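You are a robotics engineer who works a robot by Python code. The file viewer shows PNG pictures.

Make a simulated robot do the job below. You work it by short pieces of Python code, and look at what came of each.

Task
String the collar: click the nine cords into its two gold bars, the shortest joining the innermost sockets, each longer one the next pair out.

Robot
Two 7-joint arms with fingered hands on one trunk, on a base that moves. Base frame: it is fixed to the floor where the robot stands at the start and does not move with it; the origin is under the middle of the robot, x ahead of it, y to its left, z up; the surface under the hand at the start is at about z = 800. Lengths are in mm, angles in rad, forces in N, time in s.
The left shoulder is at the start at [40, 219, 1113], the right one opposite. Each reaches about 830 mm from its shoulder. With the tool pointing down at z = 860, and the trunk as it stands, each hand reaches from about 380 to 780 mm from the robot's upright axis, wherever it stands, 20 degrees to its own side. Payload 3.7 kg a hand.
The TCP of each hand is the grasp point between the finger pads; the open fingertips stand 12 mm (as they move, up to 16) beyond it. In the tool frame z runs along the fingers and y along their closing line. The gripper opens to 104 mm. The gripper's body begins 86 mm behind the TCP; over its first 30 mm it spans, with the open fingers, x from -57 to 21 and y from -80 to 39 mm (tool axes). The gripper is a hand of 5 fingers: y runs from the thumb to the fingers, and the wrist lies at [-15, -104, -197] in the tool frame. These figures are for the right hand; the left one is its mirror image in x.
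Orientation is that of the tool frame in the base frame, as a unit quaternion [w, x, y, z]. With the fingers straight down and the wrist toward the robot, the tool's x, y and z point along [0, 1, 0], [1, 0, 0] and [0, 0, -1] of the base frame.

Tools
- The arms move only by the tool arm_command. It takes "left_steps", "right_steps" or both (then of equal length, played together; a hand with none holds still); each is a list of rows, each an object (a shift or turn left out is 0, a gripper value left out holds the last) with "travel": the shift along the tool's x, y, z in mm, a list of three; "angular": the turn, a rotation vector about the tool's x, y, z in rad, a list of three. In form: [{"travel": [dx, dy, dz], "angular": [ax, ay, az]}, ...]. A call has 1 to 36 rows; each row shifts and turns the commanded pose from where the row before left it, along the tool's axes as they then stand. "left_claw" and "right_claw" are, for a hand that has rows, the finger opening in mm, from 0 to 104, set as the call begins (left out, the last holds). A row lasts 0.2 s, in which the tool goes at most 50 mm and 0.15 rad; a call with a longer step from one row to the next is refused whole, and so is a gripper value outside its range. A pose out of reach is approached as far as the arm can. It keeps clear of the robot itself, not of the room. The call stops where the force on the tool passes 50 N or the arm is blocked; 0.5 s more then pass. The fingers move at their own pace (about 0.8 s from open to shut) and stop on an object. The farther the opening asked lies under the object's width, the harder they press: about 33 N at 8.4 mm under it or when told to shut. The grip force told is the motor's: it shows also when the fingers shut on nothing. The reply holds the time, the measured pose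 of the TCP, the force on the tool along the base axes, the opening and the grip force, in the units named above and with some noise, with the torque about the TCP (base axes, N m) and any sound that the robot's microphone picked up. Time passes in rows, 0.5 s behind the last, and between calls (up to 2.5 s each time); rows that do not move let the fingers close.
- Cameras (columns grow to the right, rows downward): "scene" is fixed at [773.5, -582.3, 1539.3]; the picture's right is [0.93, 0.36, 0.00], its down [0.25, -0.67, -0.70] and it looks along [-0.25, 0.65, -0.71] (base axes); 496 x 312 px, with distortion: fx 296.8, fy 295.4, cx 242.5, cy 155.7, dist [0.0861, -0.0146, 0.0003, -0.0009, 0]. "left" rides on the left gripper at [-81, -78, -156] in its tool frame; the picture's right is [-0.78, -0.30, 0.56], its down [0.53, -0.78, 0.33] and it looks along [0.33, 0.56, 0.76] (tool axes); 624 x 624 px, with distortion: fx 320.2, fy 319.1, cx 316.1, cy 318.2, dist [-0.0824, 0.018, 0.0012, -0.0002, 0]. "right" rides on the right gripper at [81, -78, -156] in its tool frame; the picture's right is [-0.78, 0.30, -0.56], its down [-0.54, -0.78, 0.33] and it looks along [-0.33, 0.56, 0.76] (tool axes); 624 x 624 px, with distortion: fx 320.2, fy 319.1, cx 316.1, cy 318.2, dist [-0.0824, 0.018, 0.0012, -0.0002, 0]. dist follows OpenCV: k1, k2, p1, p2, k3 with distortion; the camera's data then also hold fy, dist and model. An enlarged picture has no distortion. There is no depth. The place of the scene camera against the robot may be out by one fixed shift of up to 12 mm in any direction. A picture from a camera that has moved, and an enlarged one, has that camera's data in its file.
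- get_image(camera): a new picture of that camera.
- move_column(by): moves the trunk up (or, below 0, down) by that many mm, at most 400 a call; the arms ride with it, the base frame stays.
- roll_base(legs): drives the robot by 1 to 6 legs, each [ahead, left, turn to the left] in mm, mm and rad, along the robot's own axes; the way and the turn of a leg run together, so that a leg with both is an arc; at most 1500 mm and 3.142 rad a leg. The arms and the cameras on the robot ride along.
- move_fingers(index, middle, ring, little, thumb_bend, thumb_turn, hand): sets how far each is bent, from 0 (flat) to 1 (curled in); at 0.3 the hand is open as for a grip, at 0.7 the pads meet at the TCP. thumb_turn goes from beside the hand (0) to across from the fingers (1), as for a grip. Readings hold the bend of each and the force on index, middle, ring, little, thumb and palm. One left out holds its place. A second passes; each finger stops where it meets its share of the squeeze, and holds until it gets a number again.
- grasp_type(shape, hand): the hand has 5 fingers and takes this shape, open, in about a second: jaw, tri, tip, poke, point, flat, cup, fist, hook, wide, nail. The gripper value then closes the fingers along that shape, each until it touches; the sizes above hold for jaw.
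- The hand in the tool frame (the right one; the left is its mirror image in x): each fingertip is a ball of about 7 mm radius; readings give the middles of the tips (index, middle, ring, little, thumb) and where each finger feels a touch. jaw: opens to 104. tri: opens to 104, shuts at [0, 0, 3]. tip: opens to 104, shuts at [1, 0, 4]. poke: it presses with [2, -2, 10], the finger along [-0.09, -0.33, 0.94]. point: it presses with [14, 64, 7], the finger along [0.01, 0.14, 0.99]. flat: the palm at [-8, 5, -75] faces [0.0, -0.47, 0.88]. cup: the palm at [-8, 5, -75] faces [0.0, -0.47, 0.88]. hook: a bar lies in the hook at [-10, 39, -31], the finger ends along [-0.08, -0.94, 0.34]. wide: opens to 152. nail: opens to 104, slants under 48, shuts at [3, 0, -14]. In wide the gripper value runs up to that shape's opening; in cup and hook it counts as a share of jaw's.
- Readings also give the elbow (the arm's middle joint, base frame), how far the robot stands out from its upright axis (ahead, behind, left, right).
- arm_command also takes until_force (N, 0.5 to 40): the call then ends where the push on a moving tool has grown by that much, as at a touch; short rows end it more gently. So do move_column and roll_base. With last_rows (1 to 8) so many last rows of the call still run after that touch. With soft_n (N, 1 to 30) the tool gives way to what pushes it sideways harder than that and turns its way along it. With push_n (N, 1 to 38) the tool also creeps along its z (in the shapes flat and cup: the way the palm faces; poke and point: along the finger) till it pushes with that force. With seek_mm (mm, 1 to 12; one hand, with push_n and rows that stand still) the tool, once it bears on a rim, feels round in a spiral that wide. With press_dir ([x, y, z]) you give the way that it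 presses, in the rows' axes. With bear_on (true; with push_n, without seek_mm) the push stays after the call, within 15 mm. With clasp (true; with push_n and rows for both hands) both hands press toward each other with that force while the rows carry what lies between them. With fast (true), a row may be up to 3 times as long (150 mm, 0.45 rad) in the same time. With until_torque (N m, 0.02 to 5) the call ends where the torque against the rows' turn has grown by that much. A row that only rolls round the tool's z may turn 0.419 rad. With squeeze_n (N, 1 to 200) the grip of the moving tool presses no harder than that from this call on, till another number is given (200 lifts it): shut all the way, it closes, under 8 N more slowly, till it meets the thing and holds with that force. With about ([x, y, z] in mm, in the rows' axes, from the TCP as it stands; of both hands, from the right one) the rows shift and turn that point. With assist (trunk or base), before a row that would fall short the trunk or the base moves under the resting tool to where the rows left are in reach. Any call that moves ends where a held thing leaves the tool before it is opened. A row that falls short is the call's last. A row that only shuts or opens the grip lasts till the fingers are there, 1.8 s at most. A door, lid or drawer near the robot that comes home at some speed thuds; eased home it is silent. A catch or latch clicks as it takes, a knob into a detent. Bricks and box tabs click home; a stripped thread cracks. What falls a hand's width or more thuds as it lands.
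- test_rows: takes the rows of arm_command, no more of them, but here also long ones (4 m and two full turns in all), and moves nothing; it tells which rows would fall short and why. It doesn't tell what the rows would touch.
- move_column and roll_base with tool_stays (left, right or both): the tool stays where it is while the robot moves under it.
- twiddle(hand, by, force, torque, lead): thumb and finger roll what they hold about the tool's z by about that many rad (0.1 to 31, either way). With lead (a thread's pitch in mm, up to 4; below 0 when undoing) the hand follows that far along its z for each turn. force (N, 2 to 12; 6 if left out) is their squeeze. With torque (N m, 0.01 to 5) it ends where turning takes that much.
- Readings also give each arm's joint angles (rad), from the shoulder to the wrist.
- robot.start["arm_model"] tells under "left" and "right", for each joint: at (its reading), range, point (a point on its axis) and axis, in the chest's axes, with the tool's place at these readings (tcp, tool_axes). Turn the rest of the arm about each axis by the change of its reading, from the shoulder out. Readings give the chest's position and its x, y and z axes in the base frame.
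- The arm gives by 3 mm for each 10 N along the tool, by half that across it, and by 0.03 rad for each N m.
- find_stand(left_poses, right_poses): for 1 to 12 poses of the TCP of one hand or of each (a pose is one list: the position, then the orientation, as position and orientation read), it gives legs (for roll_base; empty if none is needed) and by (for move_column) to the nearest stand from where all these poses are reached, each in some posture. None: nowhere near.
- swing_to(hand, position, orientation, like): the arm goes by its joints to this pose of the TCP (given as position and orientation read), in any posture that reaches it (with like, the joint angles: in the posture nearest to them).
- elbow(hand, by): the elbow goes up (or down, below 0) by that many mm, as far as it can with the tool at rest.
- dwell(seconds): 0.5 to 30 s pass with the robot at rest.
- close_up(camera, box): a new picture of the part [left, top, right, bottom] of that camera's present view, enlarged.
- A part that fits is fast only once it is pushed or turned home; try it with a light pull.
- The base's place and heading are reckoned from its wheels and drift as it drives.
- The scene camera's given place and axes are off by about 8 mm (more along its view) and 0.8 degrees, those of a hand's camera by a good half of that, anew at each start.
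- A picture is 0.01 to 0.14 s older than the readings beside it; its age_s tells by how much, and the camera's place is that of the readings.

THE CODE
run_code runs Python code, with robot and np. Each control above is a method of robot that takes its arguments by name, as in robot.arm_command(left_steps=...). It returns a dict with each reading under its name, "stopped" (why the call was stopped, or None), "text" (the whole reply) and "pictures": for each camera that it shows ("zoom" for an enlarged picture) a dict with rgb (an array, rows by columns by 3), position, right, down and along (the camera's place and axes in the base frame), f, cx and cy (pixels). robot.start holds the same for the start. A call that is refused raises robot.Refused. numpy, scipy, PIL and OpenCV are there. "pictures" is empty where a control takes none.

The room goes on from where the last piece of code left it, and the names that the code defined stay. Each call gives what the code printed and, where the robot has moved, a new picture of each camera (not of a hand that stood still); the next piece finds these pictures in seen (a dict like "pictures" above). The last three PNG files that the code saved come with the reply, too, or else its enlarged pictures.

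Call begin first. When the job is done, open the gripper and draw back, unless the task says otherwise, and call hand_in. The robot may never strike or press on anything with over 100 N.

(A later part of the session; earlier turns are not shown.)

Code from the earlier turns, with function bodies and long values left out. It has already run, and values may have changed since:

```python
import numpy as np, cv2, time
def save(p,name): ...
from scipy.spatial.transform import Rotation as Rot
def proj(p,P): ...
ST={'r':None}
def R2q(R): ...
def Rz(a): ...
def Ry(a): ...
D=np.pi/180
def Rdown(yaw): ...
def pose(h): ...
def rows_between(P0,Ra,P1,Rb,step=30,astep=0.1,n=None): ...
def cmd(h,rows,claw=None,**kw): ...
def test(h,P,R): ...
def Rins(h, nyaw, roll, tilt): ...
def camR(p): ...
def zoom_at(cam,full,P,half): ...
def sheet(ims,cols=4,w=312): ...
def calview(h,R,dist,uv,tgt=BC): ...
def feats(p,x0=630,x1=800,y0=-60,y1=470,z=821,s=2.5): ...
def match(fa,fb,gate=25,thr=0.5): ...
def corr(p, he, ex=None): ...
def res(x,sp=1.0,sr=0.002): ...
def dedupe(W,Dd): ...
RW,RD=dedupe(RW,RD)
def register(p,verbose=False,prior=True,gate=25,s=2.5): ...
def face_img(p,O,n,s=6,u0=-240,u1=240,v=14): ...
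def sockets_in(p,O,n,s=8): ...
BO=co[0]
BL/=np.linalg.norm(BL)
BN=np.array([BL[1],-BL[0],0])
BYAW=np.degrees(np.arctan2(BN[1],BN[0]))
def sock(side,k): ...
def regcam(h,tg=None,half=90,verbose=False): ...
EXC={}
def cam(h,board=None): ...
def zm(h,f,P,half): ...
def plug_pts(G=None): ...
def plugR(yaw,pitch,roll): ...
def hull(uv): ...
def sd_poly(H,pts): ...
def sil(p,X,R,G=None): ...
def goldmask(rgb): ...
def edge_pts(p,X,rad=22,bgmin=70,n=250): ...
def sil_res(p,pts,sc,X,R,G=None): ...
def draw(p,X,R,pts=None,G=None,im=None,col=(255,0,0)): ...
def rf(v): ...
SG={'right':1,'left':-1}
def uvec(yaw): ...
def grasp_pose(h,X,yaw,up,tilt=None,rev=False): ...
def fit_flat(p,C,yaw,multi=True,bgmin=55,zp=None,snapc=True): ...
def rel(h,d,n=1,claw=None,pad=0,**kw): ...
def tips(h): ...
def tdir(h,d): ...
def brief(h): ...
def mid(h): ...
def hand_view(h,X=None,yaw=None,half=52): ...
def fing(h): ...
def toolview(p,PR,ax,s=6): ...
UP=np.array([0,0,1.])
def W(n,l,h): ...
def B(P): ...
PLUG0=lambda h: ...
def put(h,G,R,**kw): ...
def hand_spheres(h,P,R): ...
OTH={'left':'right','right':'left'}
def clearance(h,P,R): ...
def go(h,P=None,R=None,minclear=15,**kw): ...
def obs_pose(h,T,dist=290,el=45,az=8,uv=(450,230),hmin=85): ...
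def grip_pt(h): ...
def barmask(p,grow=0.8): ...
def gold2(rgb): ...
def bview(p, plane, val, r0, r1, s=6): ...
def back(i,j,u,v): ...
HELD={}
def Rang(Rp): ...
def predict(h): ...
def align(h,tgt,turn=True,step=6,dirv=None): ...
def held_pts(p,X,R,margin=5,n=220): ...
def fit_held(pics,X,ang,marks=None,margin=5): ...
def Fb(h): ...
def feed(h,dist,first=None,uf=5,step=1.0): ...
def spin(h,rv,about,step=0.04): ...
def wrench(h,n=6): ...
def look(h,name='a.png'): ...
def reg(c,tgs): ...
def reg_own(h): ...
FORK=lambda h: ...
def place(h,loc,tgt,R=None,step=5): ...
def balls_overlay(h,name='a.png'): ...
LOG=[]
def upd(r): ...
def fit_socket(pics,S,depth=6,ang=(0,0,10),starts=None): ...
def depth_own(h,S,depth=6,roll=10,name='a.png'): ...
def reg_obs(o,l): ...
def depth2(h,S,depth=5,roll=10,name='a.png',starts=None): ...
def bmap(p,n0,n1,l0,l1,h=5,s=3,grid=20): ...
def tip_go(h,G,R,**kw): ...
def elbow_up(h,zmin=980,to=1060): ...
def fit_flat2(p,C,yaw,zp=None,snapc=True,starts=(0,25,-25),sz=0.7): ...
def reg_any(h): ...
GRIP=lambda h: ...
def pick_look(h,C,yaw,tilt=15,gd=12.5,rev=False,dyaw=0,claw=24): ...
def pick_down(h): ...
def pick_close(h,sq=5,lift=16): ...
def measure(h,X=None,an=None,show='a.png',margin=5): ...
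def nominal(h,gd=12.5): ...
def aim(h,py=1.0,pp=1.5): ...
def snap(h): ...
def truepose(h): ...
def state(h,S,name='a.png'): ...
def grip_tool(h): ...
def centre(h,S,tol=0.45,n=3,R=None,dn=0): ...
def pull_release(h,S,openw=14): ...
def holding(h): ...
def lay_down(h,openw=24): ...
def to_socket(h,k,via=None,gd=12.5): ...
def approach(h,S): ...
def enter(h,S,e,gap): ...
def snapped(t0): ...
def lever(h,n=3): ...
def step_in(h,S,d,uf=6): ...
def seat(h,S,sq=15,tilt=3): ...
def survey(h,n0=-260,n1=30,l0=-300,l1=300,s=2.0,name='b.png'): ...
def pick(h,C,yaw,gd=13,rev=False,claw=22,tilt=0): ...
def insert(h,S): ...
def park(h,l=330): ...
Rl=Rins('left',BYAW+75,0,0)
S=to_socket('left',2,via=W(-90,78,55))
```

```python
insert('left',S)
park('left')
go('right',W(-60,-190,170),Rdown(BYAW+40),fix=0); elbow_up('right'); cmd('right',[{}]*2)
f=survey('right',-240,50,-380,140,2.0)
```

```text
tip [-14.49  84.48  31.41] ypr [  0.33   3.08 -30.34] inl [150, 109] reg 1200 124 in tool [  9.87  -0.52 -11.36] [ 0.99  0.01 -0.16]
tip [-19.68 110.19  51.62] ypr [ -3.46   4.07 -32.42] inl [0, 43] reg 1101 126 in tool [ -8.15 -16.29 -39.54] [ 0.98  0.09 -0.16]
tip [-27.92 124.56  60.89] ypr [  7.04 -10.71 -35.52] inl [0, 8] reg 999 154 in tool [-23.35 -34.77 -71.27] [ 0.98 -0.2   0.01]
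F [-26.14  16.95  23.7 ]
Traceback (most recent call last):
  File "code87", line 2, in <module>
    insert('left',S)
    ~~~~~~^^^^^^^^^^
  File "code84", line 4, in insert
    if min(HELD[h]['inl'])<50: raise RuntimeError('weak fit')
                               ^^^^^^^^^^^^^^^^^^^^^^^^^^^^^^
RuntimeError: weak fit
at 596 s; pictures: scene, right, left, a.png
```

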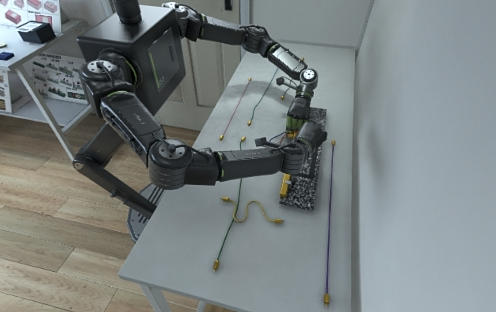

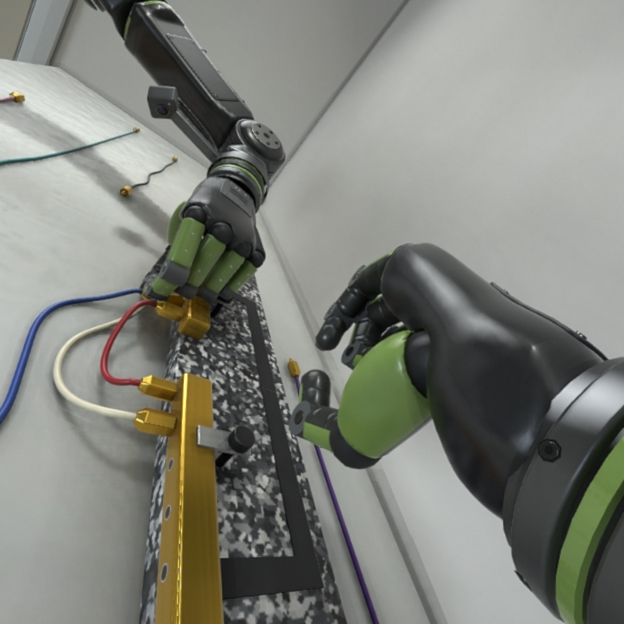

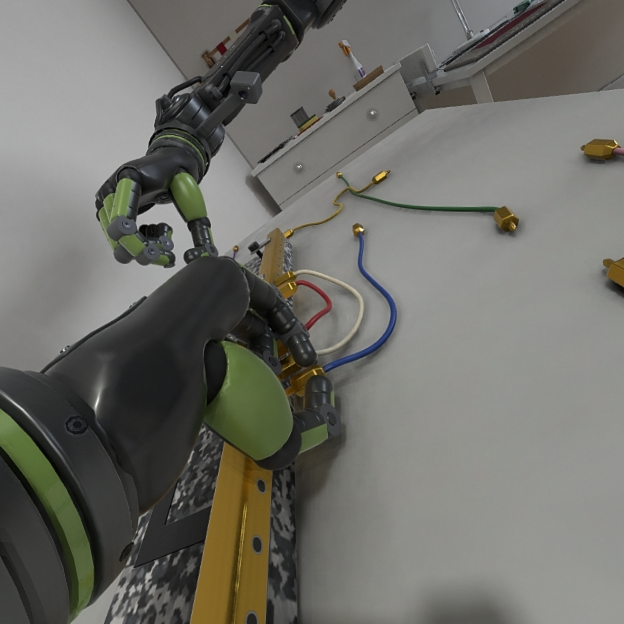

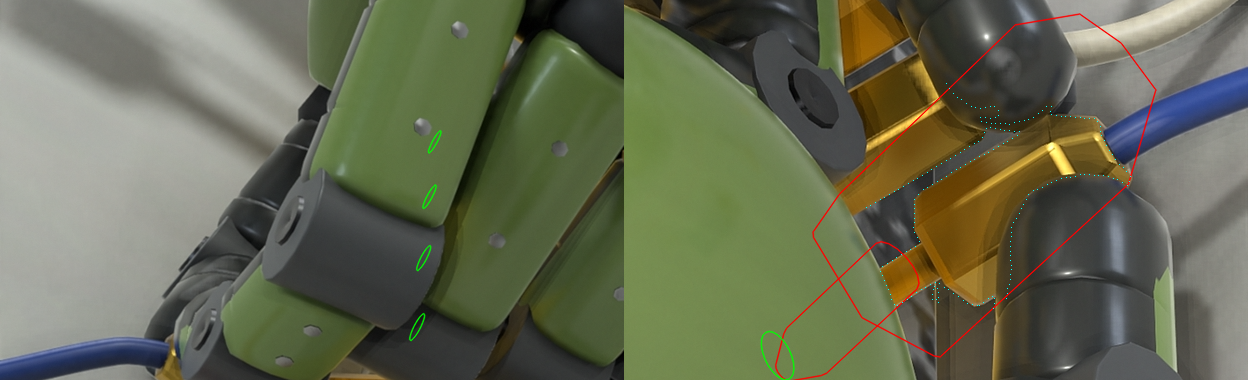

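```python
brief('left')
back=-15.7*BN+25.5*BL+21*UP
rel('left',back*0.5,n=6,pad=2); print(Fb('left'))
rel('left',back*0.5-12*BN+4*UP,n=6,pad=3); brief('left')
fo,no=reg_obs('right',60); print('obs reg',no,EXC['right'][:3]*1000,EXC['right'][3:]); fh,nh=reg_own('left'); print(nh,EXC['left'][:3]*1000,EXC['left'][3:])
a=zm('right',fo,sock(1,1)-15*BN,60); b=zm('left',fh,grip_pt('left'),60); save(np.hstack([a['rgb'],b['rgb']]),'a.png')
```

```text
left P [630.2, 252.4, 813.7] F [-27.72, 14.22, 23.7] w 5.9 grip 10.0 ff [46.5, 0.0, 20.1] tips [[-4.2, 4.5, -16.4], [-3.0, -16.0, -12.9]] touch [[0.2, 3.6, -12.7], None, None, [43.6, 2.2, -44.4], [-5.1, -10.2, -11.9]] stop None
[-5.02 -0.64  5.48]
left P [607.1, 272.3, 827.8] F [-0.43, -0.09, -0.39] w 2.6 grip 10.1 ff [10.2, 0.1, 10.4] tips [[-5.9, 7.1, -12.9], [-2.8, -12.5, -14.9]] touch [[-3.2, 3.6, -7.7], None, None, None, [-2.4, -7.9, -9.8]] stop None
obs reg 1214 [-1.46 -1.25  3.62] [-4.02  0.17  0.27]
143 [-0.09 -0.66  3.76] [-3.8   3.23  0.79]
at 599 s; pictures: scene, right, left, a.png
```

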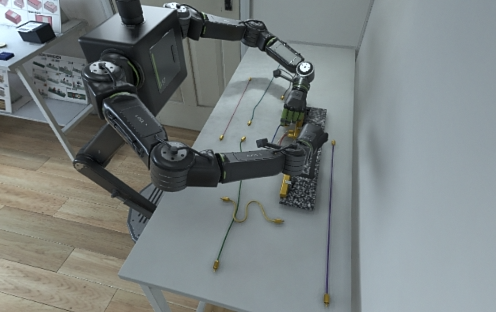

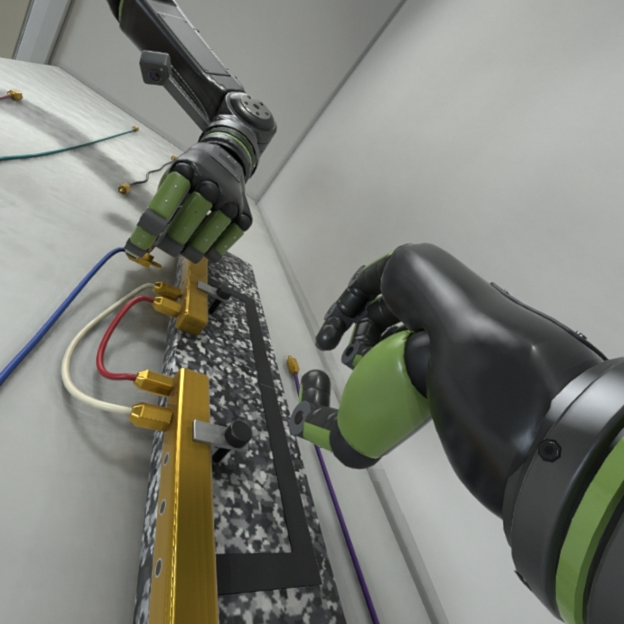

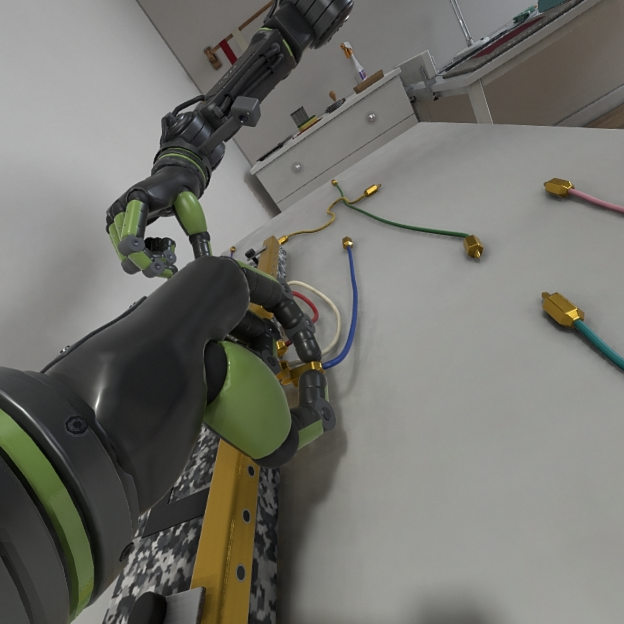

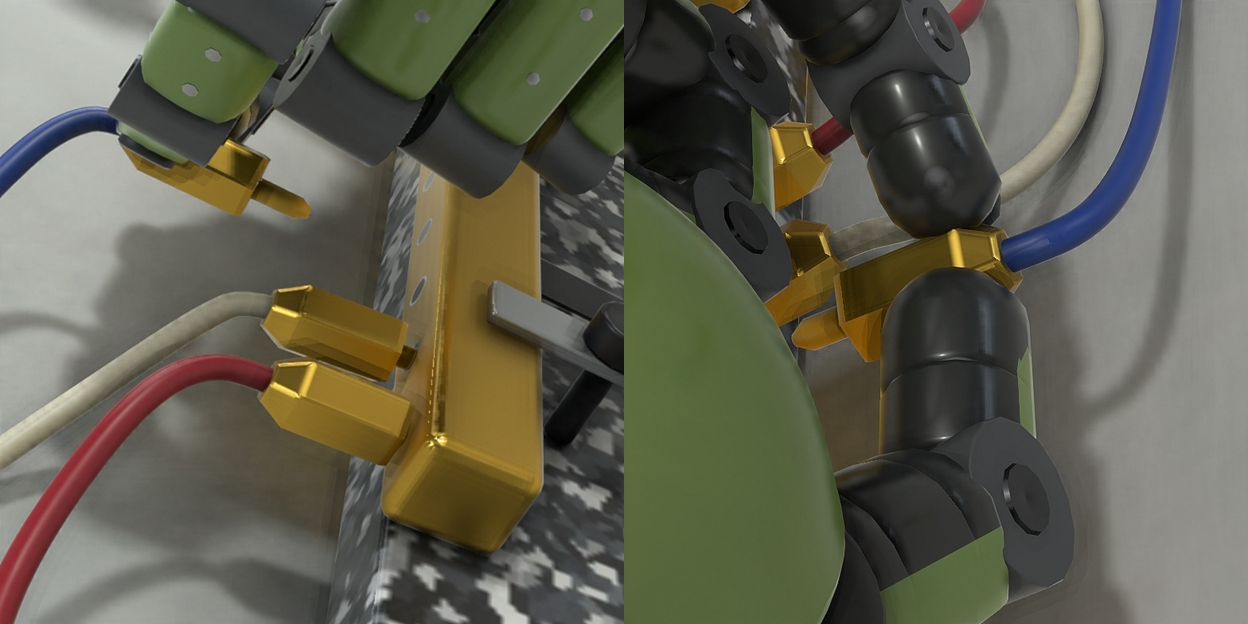

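```python
def rebase(d,th,about):
    global RW,BO,BN,BL,BYAW
    Q=Rz(th); d=np.array([d[0],d[1],0]); about=np.array([about[0],about[1],0])
    RW=(RW-about)@Q.T+about+d; BO=Q@(BO-about)+about+d; BN=Q@BN; BL=Q@BL; BYAW+=th/D
rebase([4.6,-0.9],-0.0024,[620,200])
SEATED={(-1,0),(1,0),(-1,1),(1,1)}
_barmask=barmask
SKIP=[None]
def barmask(p,grow=0.8):
    m=_barmask(p,grow); th=np.arange(10)*np.pi/5
    for key in SEATED:
        if key==SKIP[0]: continue
        c=sock(*key); q=np.vstack([c+BN*n+r*(np.outer(np.cos(th),BL)+np.outer(np.sin(th),UP)) for n,r in ((0,6.6),(-18,7.6),(-22.5,5.5))])
        if ((q-p['position'])@p['along']).min()<20: continue
        uv=proj(p,q)
        if np.abs(uv).max()<20000: cv2.fillConvexPoly(m,np.round(hull(uv)).astype(np.int32),1)
    return m
def held_pts(p,X,R,margin=5,n=220):
    sc=p['f']/((X-p['position'])@p['along'])
    if '_g' not in p or p.get('_k')!=(len(SEATED),SKIP[0]):
        bm=barmask(p); m=gold2(p['rgb'])*(1-bm); cs,_=cv2.findContours(m,cv2.RETR_EXTERNAL,cv2.CHAIN_APPROX_NONE)
        p['_g']=(cs,cv2.dilate(bm,np.ones((5,5)))); p['_k']=(len(SEATED),SKIP[0])
    cs,bd=p['_g']; roi=np.zeros_like(bd)
    for Hh in sil(p,X,R): cv2.fillConvexPoly(roi,np.round(np.clip(Hh,-5000,5000)).astype(np.int32),1)
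    dt=cv2.distanceTransform(1-roi,cv2.DIST_L2,3)/sc; out=[]
    for c in cs:
        if cv2.contourArea(c)<3*sc*sc: continue
        c=c[:,0,:]; dd=dt[c[:,1],c[:,0]]; near=dd<margin
        if near.sum()<10 or np.median(dd[near])>0.5*margin: continue
        out.append(c[near&(bd[c[:,1],c[:,0]]==0)])
    out=np.vstack(out).astype(float) if out else np.zeros((0,2))
    if len(out)>n: out=out[np.linspace(0,len(out)-1,n).astype(int)]
    return out,sc
def rigid(h):
    """plug pose from the own camera's board registration and the stored in-hand pose"""
    fh,nh=reg_own(h)
    if nh<60: raise RuntimeError('own registration weak')
    Pt,Rt=truepose(h); H=HELD[h]; X=Pt+Rt@H['Xt']; Rp=Rt@H['Rt']
    H['tip']=X+9*Rp[:,0]; H['d']=Rp[:,0]; return X,Rp,fh
def check(h,name='a.png'):
    X,Rp,fh=rigid(h); o=OTH[h]; fo,no=reg_obs(o,B(X)[1]); ims=[]; inl=[]
    for c,f in ((o,fo),(h,fh)):
        p=zm(c,f,X-3*BN,52); pts,sc=held_pts(p,X,Rp,1.0); inl.append(int((np.abs(sil_res(p,pts,sc,X,Rp))<0.4).sum()) if len(pts) else 0); ims.append(draw(p,X,Rp,pts))
    print('rigid tip',B(HELD[h]['tip']),'ypr',Rang(Rp)-[BYAW,0,0],'agree',inl)
    if name: save(np.hstack(ims)[120:500],name)
    return HELD[h]['tip'],inl
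def guarded(h,rows,uf=4):
    r=cmd(h,rows,until_force=uf)
    if r['stopped']:
        print(r['stopped'][:70],Fb(h)); raise RuntimeError('unexpected touch')
    return cmd(h,[{}]*2)
def align(h,tgt,turn=True,step=3,dirv=None,maxd=22):
    H=HELD[h]; P0,R=pose(h); tip=H['tip']; d=H['d']; dirv=BN if dirv is None else dirv
    ax=np.cross(d,dirv); ang=np.arcsin(np.linalg.norm(ax)) if turn else 0
    if np.linalg.norm(tgt-tip)>maxd or ang>12*D: raise RuntimeError('correction too large')
    dR=Rot.from_rotvec(ax/np.linalg.norm(ax)*ang).as_matrix()
    return guarded(h,rows_between(P0,R,tgt+dR@(P0-tip),dR@R,step,0.03))
def plausible(h):
    H=HELD[h]; x=H['Xt']*[-SG[h],1,1]; d=H['Rt'][:,0]*[-SG[h],1,1]
    return min(H['inl'])>70 and 5<x[0]<13.5 and abs(x[1]+1)<3.5 and abs(x[2]+11)<3 and abs(d[1])<0.15 and -0.28<d[2]<0.05
def approach(h,S):
    if not plausible(h): raise RuntimeError('in-hand fit implausible')
    dv=aim(h,py=0.5,pp=2.0)
    align(h,S-15*BN+1.5*UP,dirv=dv); tip,inl=check(h,None)
    if inl[1]<45: check(h); raise RuntimeError('plug moved in hand?')
    align(h,S-5*BN,dirv=dv,maxd=13); rigid(h); tip=HELD[h]['tip']
    e=S-tip; e-=BN*(e@BN)
    if np.linalg.norm(e)>1.2:
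        align(h,S-4*BN,turn=False,maxd=5); rigid(h); tip=HELD[h]['tip']; e=S-tip; e-=BN*(e@BN)
    print('tip',B(tip)-B(S),'F',Fb(h))
    if np.linalg.norm(e)>2.5: raise RuntimeError('off axis')
    return e,-(B(tip)[0])
def insert(h,k):
    S=sock(-SG[h],k); e,gap=approach(h,S)
    t=enter(h,S,e,gap)
    if t[0]<2.0 or np.hypot(t[1],t[2])>1.6 or Fb(h)[0]<-4: raise RuntimeError('entry doubtful')
    ok=seat(h,S)
    if not ok: look(h); raise RuntimeError('no snap')
    SEATED.add((-SG[h],k)); pull_release(h,S)
    o=OTH[h]; fo=cam(o); save(zm(o,fo,S-12*BN,52)['rgb'][130:500],'a.png')
# lay the blue plug down to mend the white one first
rel('left',-25*BN+8*UP,n=4)
put('left',W(-100,70,40),Rins('left',BYAW+45,5,0),step=10,astep=0.08,fix=0)
put('left',W(-125,70,20),Rins('left',BYAW+80,0,0),step=10,astep=0.08,fix=0); lay_down('left')
fo,no=reg_obs('right',60); print(no,EXC['right']*[1000,1000,1000,1,1,1])
SKIP[0]=(1,1); a=zm('right',fo,sock(1,1)-12*BN,52); v,inl,ims=fit_socket([a],sock(1,1),6,(0,5,-20),starts=[4,6,8]); print(v,inl); save(ims[0][130:500],'a.png'); SKIP[0]=None
```

```text
down [-126.29   72.21    4.07] True
1244 [-1.55 -1.26  1.17  0.09 -0.73  0.32]
[  6.35  -3.87   7.22 -28.55  -0.05  -0.09] [125]
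at 612 s; pictures: scene, left, a.png
```

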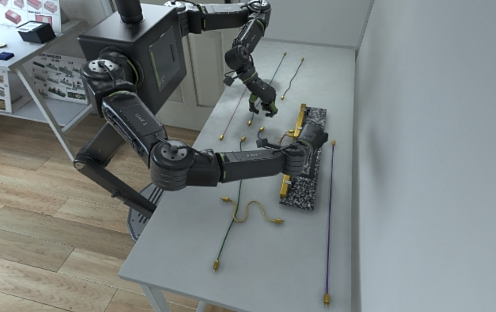

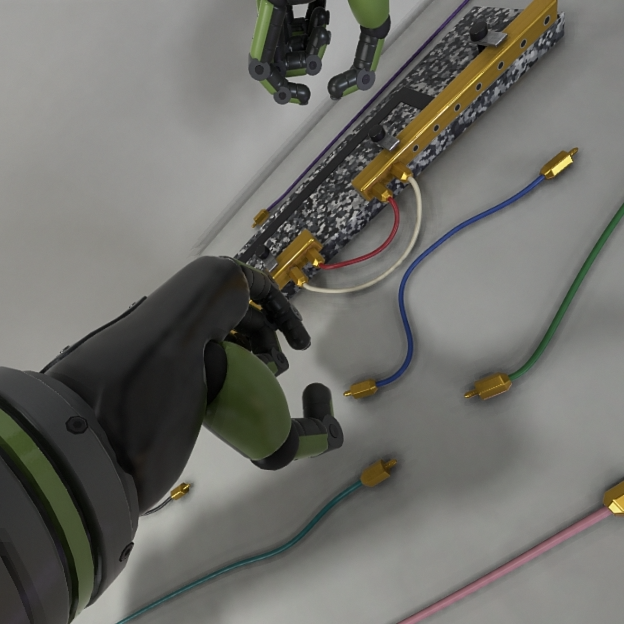

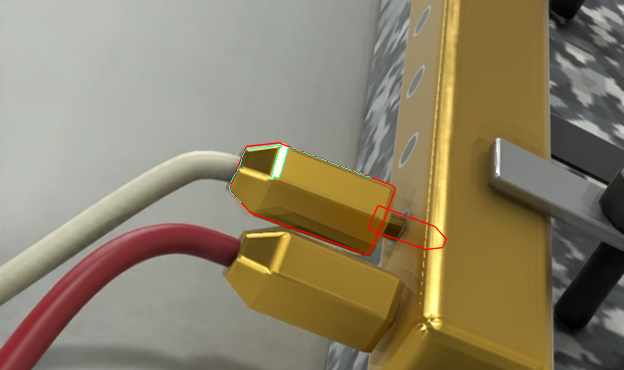

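```python
S=sock(1,1); h='left'
GT=lambda h: np.array([3.7*SG[h],0.3,-9.3])
Rr=Rins(h,BYAW+2,27,3); G=S-15.6*BN+0.8*BL-1.5*UP
go(h,G-28*BN-30*Rr[:,2]+25*UP-Rr@GT(h),Rr,claw=16,fix=0,step=15); elbow_up(h,940,1020)
def gplace(h,loc,tgt,R=None,step=3,uf=4):
    fh,nh=reg_own(h); assert nh>60
    Pt,Rt=truepose(h); R=Rt if R is None else R
    assert np.linalg.norm(tgt-R@loc-Pt)<45
    return guarded(h,rows_between(Pt,Rt,tgt-R@loc,R,step,0.03),uf)
gplace(h,GT(h),G-12*BN-15*Rr[:,2],Rr)
gplace(h,GT(h),G-4*BN-5*Rr[:,2],Rr,step=2); gplace(h,GT(h),G,Rr,step=1.5,uf=3); brief(h)
reg_own(h); Pt,Rt=truepose(h); print(B(Pt+Rt@GT(h))-B(G)); look(h)
```

```text
left P [640.8, 251.0, 822.3] F [0.1, -0.08, 0.21] w 15.6 grip 0.1 ff [0.0, 0.0, 0.0] tips [[-2.5, 15.8, -13.3], [-3.2, -15.4, -14.6]] touch None stop None
[0.82 0.4  0.38]
at 624 s; pictures: scene, left, a.png
```

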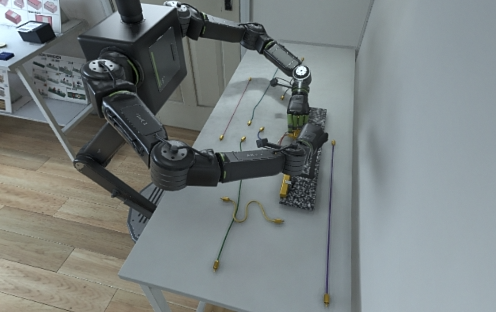

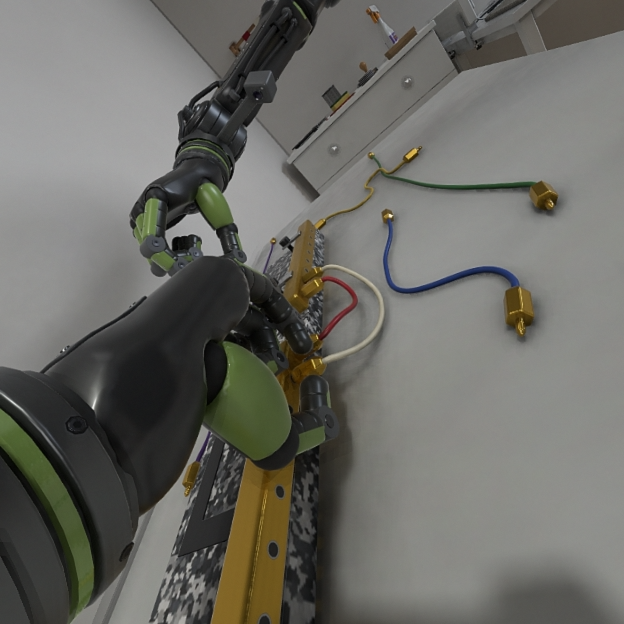

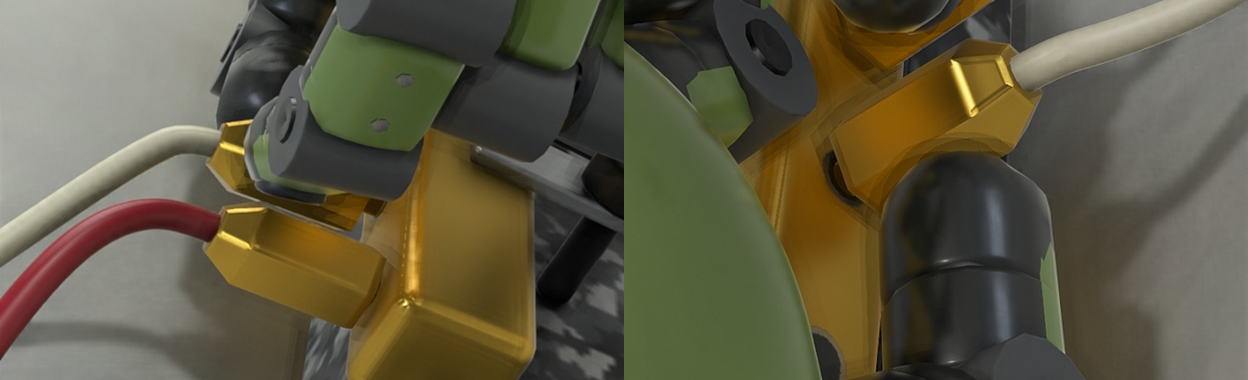

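```python
rel(h,-0.8*BN+0.8*Rr[:,2],pad=2)
cmd(h,[{}]*6,claw=0,squeeze_n=6); brief(h); cmd(h,[{}]*4,claw=0,squeeze_n=14); brief(h)
HELD[h]=dict(Xt=np.array([8.5,-0.4,-9.3]),Rt=np.eye(3))
t0=len(LOG); centre(h,S,n=2)
for i in range(8):
    F=step_in(h,S,1.2)
    if snapped(t0) or F[0]<-11: break
print(snapped(t0),lever(h)); look(h)
```

```text
left P [640.5, 251.1, 822.7] F [0.03, 0.11, 0.49] w 6.4 grip 5.9 ff [5.3, 0.0, 5.0] tips [[-3.9, 9.2, -12.9], [-2.9, -12.6, -14.7]] touch [[-1.5, 4.2, -8.0], None, None, None, [0.6, -8.5, -8.3]] stop None
left P [640.2, 251.2, 822.6] F [-0.26, 0.29, 0.72] w 5.9 grip 14.2 ff [12.7, 0.0, 12.1] tips [[-3.2, 9.4, -13.1], [-2.0, -13.1, -14.8]] touch [[0.1, 4.0, -8.6], None, None, None, [1.2, -8.9, -6.9]] stop None
grip pt [-15.96   0.45  -0.55] F [ 1.89  2.12 -0.65]
 step from [-15.96   0.44  -0.55] F [-1.94  1.85 -1.08] ff 11.9 0.0 0.1 13.5 
 step from [-15.53  -0.37  -0.1 ] F [-3.04  1.86 -1.02] ff 10.3 0.0 0.1 12.3 
 step from [-14.27  -0.3   -0.  ] F [-2.3   2.59 -1.34] ff 10.5 0.0 0.0 12.4 
 step from [-14.25  -0.3   -0.01] F [-6.45  1.68 -0.14] ff 13.4 0.0 0.0 13.7 
 step from [-14.27  -0.94   0.5 ] F [-6.91  1.67  0.26] ff 12.2 0.1 0.0 13.1 
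 step from [-13.28  -0.33   0.32] F [-6.78  2.19  0.05] ff 12.7 0.0 0.0 14.0 
 step from [-12.36   0.42   0.08] F [-8.75  2.54  0.67] ff 13.2 0.0 0.0 15.1 
 step from [-12.13   0.23  -0.  ] F [-6.78  2.83  0.83] ff 12.5 0.0 0.1 14.2 
False [3.87 8.53 2.96]
at 642 s; pictures: scene, left, a.png
```

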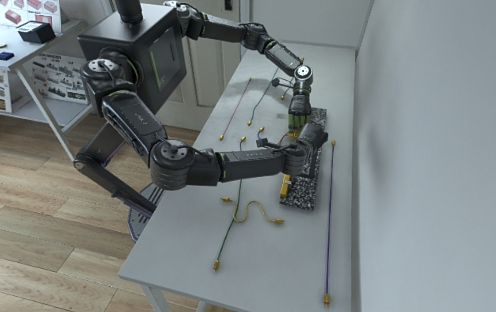

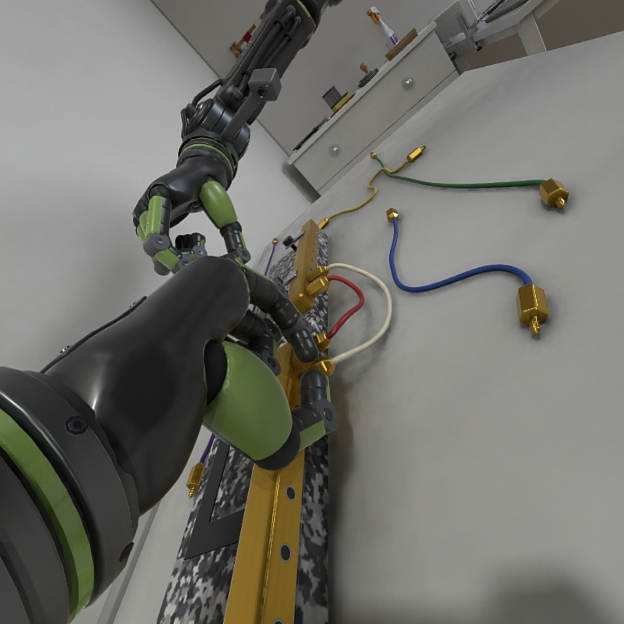

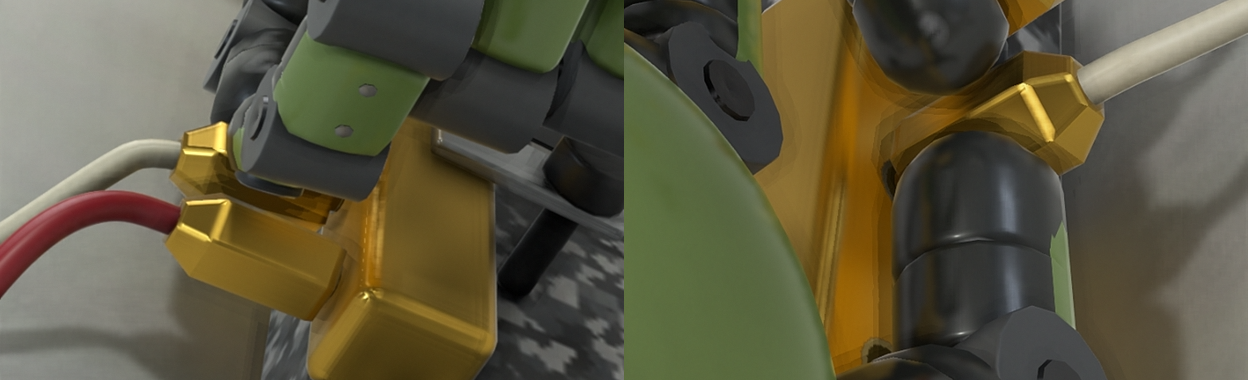

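```python
rel(h,-3.5*BN,n=3,pad=3); print(Fb(h))
SKIP[0]=(1,1); v=depth2(h,S,6.3,roll=-25); SKIP[0]=None
```

```text
[0.9  2.08 0.02]
depth 6.94 yaw 4.3 pitch 9.4 roll 6 [ 0.03 -0.03] [8, 125] reg 1076 169 fork [-9.83  3.13  4.64]
at 643 s; pictures: scene, a.png
```

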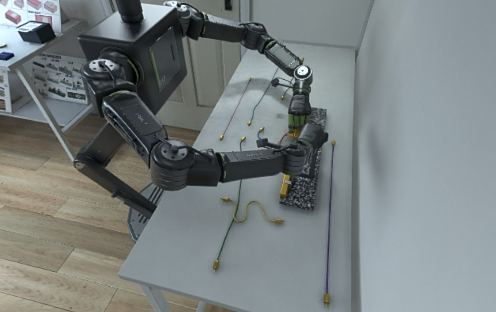

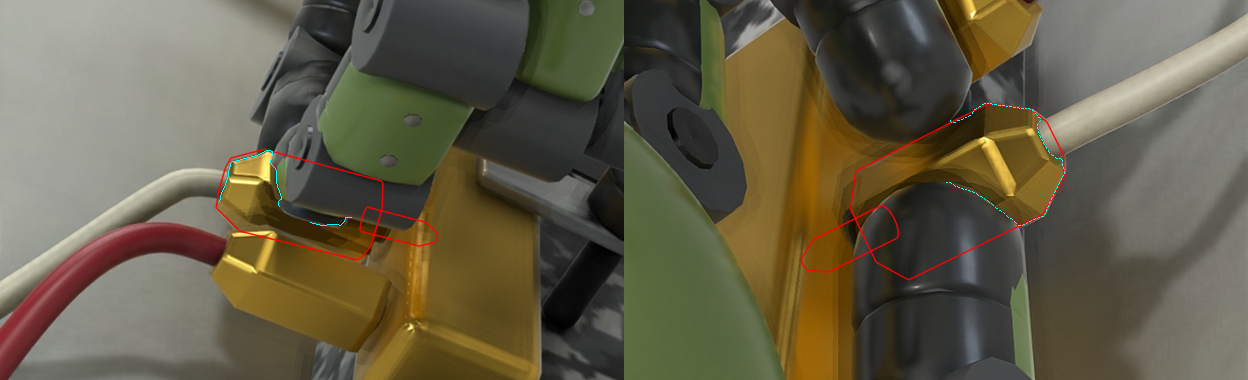

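```python
SKIP[0]=(1,1)
for i in range(3):
    L=11.5
    rel(h,L*np.tan(v[2]*D)*UP+L*np.tan(v[1]*D)*BL,n=2,pad=3); print(Fb(h))
    v=depth2(h,S,v[0],roll=v[3])
    if np.hypot(v[1],v[2])<2.5: break
SKIP[0]=None
```

```text
[ 0.53  1.29 -1.93]
depth 7.08 yaw 3.5 pitch 7.3 roll 6 [ 0.03 -0.01] [52, 128] reg 1027 150 fork [-10.03   3.54   5.25]
[ 0.15  0.83 -3.14]
depth 7.06 yaw -0.0 pitch 0.9 roll 6 [0.04 0.02] [44, 124] reg 1029 165 fork [-10.19   4.48   6.89]
at 646 s; pictures: scene, a.png
```

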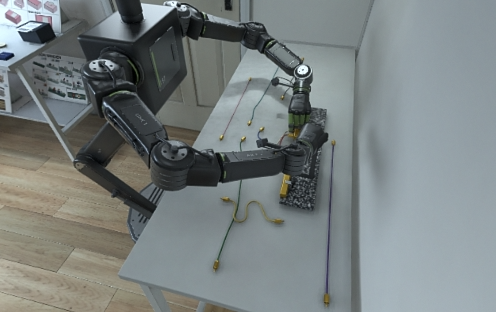

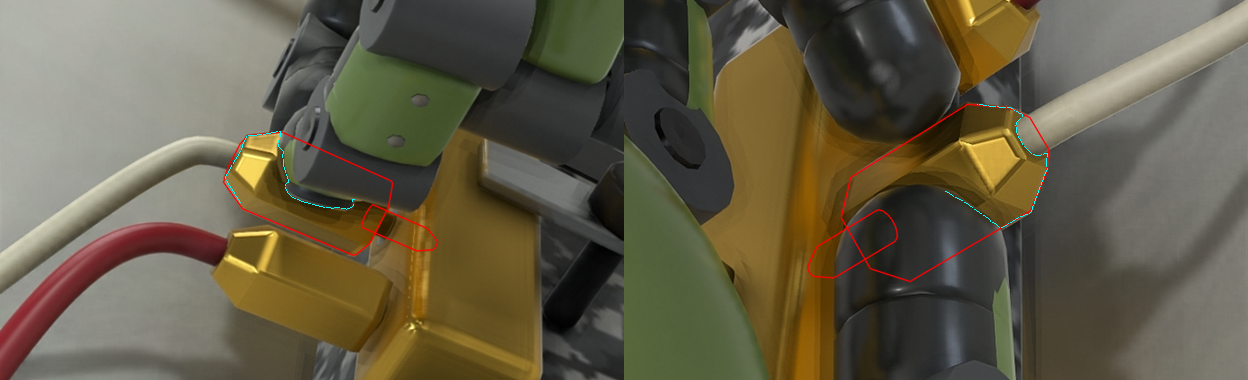

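```python
reg_own(h); Pt,Rt=truepose(h); g=Rt.T@(S-11*BN-Pt); print(g)
HELD[h]=dict(Xt=np.array([8.5,g[1],g[2]]),Rt=np.eye(3))
cmd(h,[{}]*4,claw=0,squeeze_n=20); t0=len(LOG)
for i in range(7):
    F=step_in(h,S,1.3)
    if snapped(t0) or F[0]<-12: break
print(snapped(t0),lever(h)); SKIP[0]=(1,1); v=depth2(h,S,7.5,roll=v[3]); SKIP[0]=None
```

```text
[-4.36  0.13 -6.3 ]
 step from [-10.97  -0.29   0.56] F [-5.78  0.83 -0.34] ff 16.8 0.0 0.1 17.6 
 step from [-10.88  -0.37   0.4 ] F [-6.32  0.67 -0.25] ff 17.0 0.1 0.0 17.5 
 step from [-9.91 -0.37  0.33] F [-7.94  0.87  1.81] ff 17.1 0.0 0.0 19.3 
 step from [-8.73 -0.74  0.34] F [-8.84 -0.4   1.7 ] ff 17.9 0.0 0.1 19.3 
 step from [-8.33 -0.58  0.39] F [-10.38  -0.54   1.75] ff 18.1 0.1 0.0 20.0 
 step from [-7.89 -0.4   0.43] F [-10.61  -0.85   1.81] ff 18.2 0.0 0.0 20.1 
 step from [-7.65 -0.33  0.42] F [-12.77  -0.69   3.87] ff 19.1 0.0 0.0 21.3 
False [ 2.03 13.7   8.17]
depth 9.07 yaw 1.8 pitch -0.4 roll 3 [ 0.01 -0.02] [29, 130] reg 995 157 fork [-6.78  4.2   7.15]
at 659 s; pictures: scene, left, a.png
```

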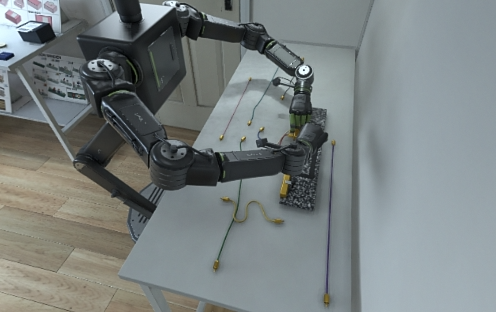

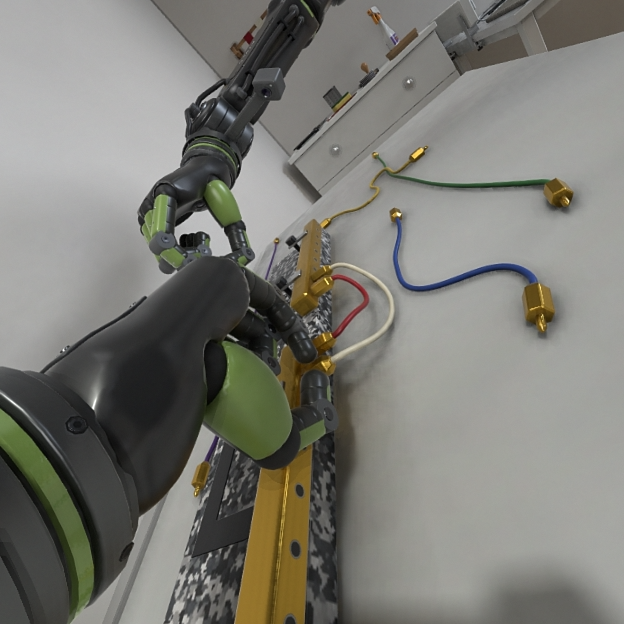

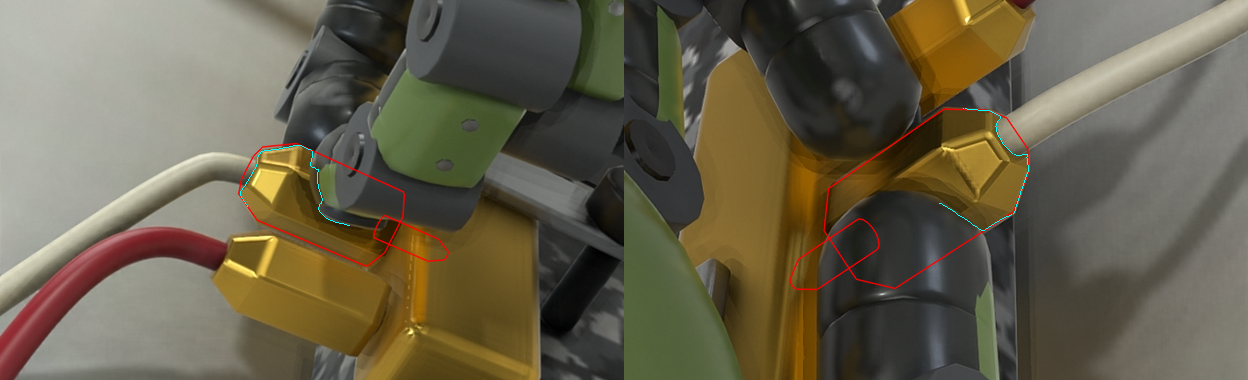

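```python
def step_out(h,S,d):
    g=grip_tool(h); reg_own(h); Pt,Rt=truepose(h); e=B(Pt+Rt@g)-B(S); c=-0.8*(e[1]*BL+e[2]*UP)
    rel(h,-BN*d+c,n=max(2,int(d/0.6)),pad=3); F=Fb(h); print(' out from',e,'F',F); return F
SKIP[0]=(1,1)
step_out(h,S,7)
for i in range(8):
    F=step_out(h,S,1.3)
    if F[0]>3.5:
        fh,nh=reg_own(h); b=zm(h,fh,S-10*BN,52); v,inl,ims=fit_socket([b],S,v[0],(0,0,v[3])); print('   depth %.2f'%v[0],v[1:4],inl)
    if F[0]>8.5 or v[0]<6.5: break
v=depth2(h,S,v[0],roll=v[3]); SKIP[0]=None
```

```text
out from [-6.9  -0.25  0.25] F [-1.03 -1.67  2.04]
 out from [-8.04  0.5  -0.33] F [ 0.63 -1.62  2.46]
 out from [-9.04  0.7  -0.88] F [ 1.22 -1.63  0.81]
 out from [-9.9   0.81 -1.05] F [ 2.87  0.79 -0.97]
 out from [-10.5    0.61  -1.1 ] F [ 3.61  0.96 -1.16]
   depth 4.76 [-16.03  -3.86   4.44] [111]
depth 8.62 yaw -1.9 pitch 7.8 roll 9 [ 0.05 -0.12] [51, 119] reg 1045 162 fork [-11.22   5.01   5.76]
at 666 s; pictures: scene, left, a.png
```

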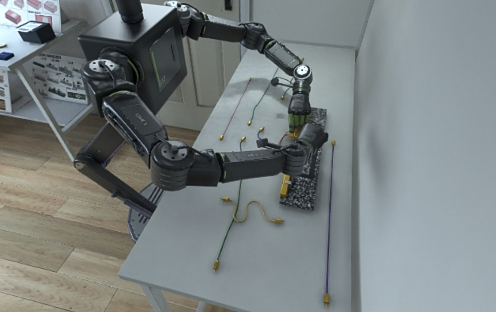

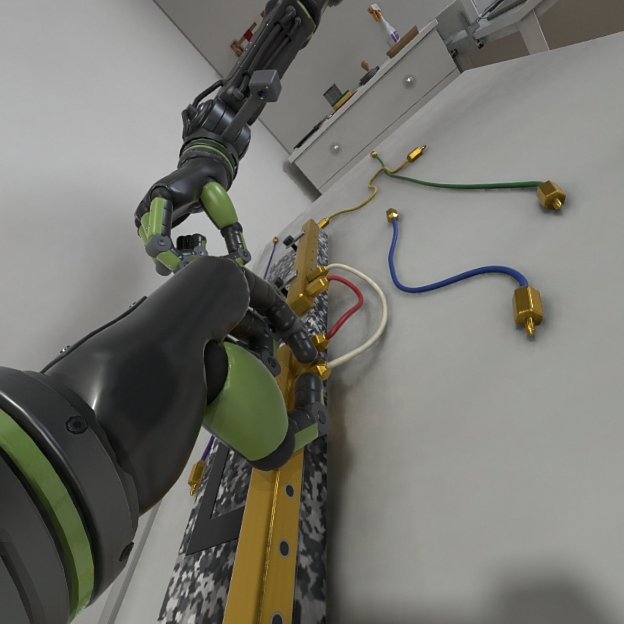

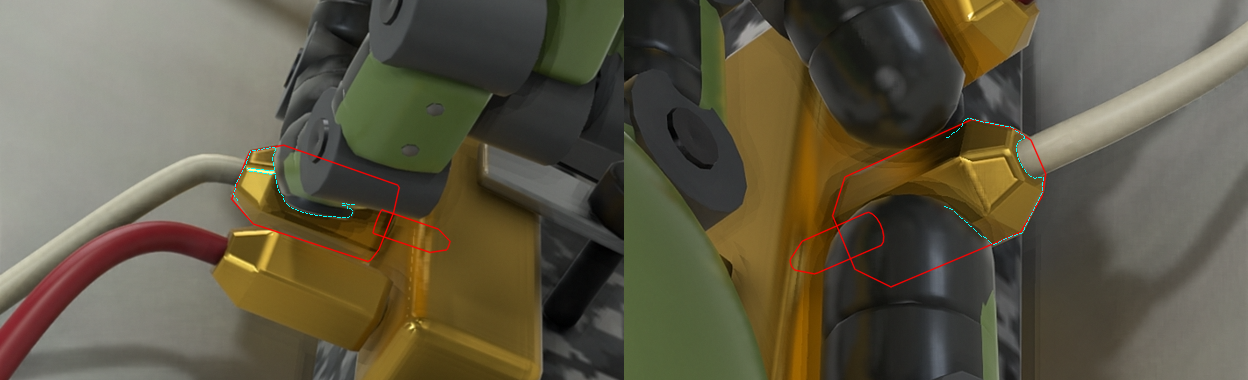

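```python
SKIP[0]=(1,1)
for i in range(7):
    F=step_out(h,S,1.3)
    v=depth2(h,S,v[0],roll=v[3])
    if F[0]>8.5 or v[0]<6.0: break
SKIP[0]=None; brief(h)
```

```text
out from [-11.34   0.62  -1.1 ] F [ 4.53  1.62 -2.11]
depth 7.93 yaw -0.4 pitch 4.6 roll 7 [ 0.03 -0.05] [37, 134] reg 997 178 fork [-12.21   4.58   6.47]
 out from [-12.29   0.14  -0.46] F [ 6.39  1.55 -1.98]
depth 6.67 yaw -0.8 pitch 2.8 roll 6 [-0.02  0.01] [44, 129] reg 1066 172 fork [-12.82   4.66   6.9 ]
   >> heard: pop
 out from [-12.94   0.27   0.01] F [ 0.7   1.66 -2.05]
depth 0.74 yaw 3.7 pitch -1.6 roll 0 [-0.06 -0.16] [86, 92] reg 1069 184 fork [-17.54   3.1    8.26]
left P [637.8, 250.8, 828.4] F [0.53, 1.72, -2.05] w 4.0 grip 20.2 ff [15.3, 0.0, 17.7] tips [[-3.7, 8.5, -14.2], [-2.3, -13.2, -14.5]] touch [[-2.4, 2.6, -9.1], None, None, None, [0.9, -7.4, -6.7]] stop None
   >> heard: pop
at 669 s; pictures: scene, left, a.png
```

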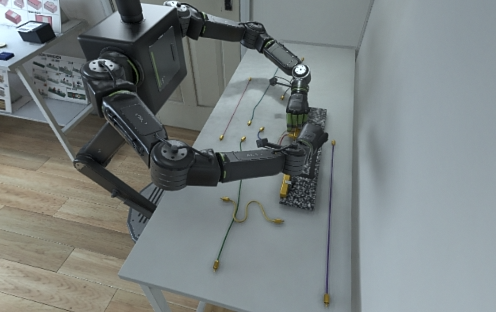

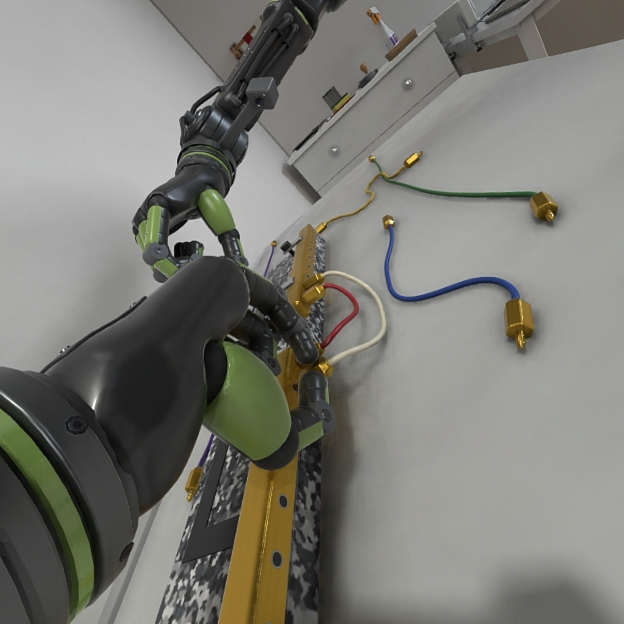

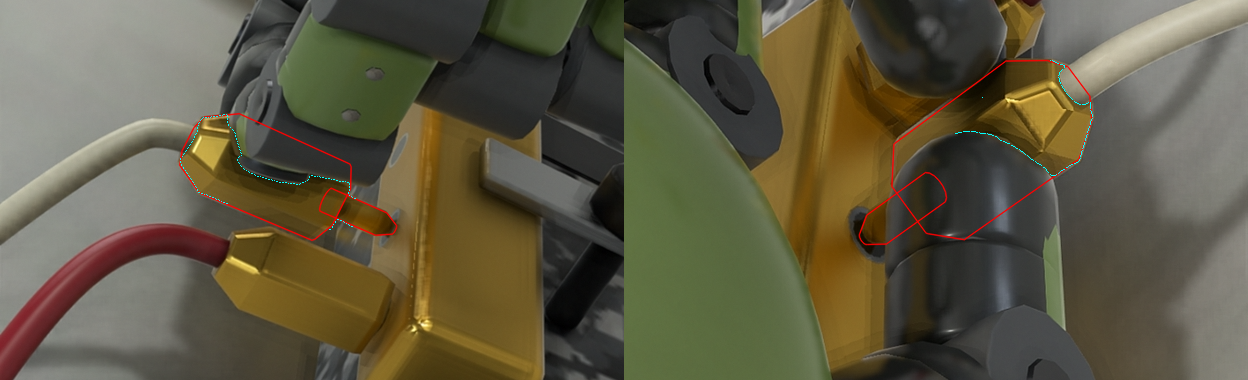

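```python
t0=len(LOG); SKIP[0]=(1,1)
for i in range(14):
    F=step_in(h,S,1.6)
    if snapped(t0) or F[0]<-13.5: break
print(snapped(t0)); v=depth2(h,S,7.5,roll=5); SKIP[0]=None
```

```text
step from [-17.68  -1.33   1.36] F [-1.91 -1.2  -0.06] ff 17.7 0.0 0.0 15.8 
 step from [-15.97  -1.1    1.13] F [-2.7  -1.82  1.29] ff 17.9 0.0 0.1 15.8 
 step from [-14.9   -0.41   0.35] F [-4.1  -2.33  0.96] ff 18.4 0.0 0.0 15.9 
 step from [-14.65  -0.33   0.46] F [-4.78 -2.69  2.13] ff 18.9 0.0 0.0 15.9 
 step from [-13.2   -0.03   0.25] F [-4.67 -1.81  1.38] ff 18.3 0.0 0.1 15.9 
 step from [-11.63  -0.17  -0.31] F [-7.32 -1.03  1.37] ff 18.2 0.1 0.1 16.0 
 step from [-10.76  -0.39  -0.1 ] F [-8.03 -1.79  1.68] ff 19.0 0.0 0.0 16.0 
   >> heard: snap
 step from [-10.08   0.12   0.13] F [-6.81 -0.99  1.13] ff 19.0 0.1 0.0 18.4 
True
depth 8.29 yaw 2.1 pitch 4.2 roll 4 [ 0.   -0.02] [33, 131] reg 1018 162 fork [-7.54  4.51  7.04]
at 682 s; pictures: scene, left, a.png
```

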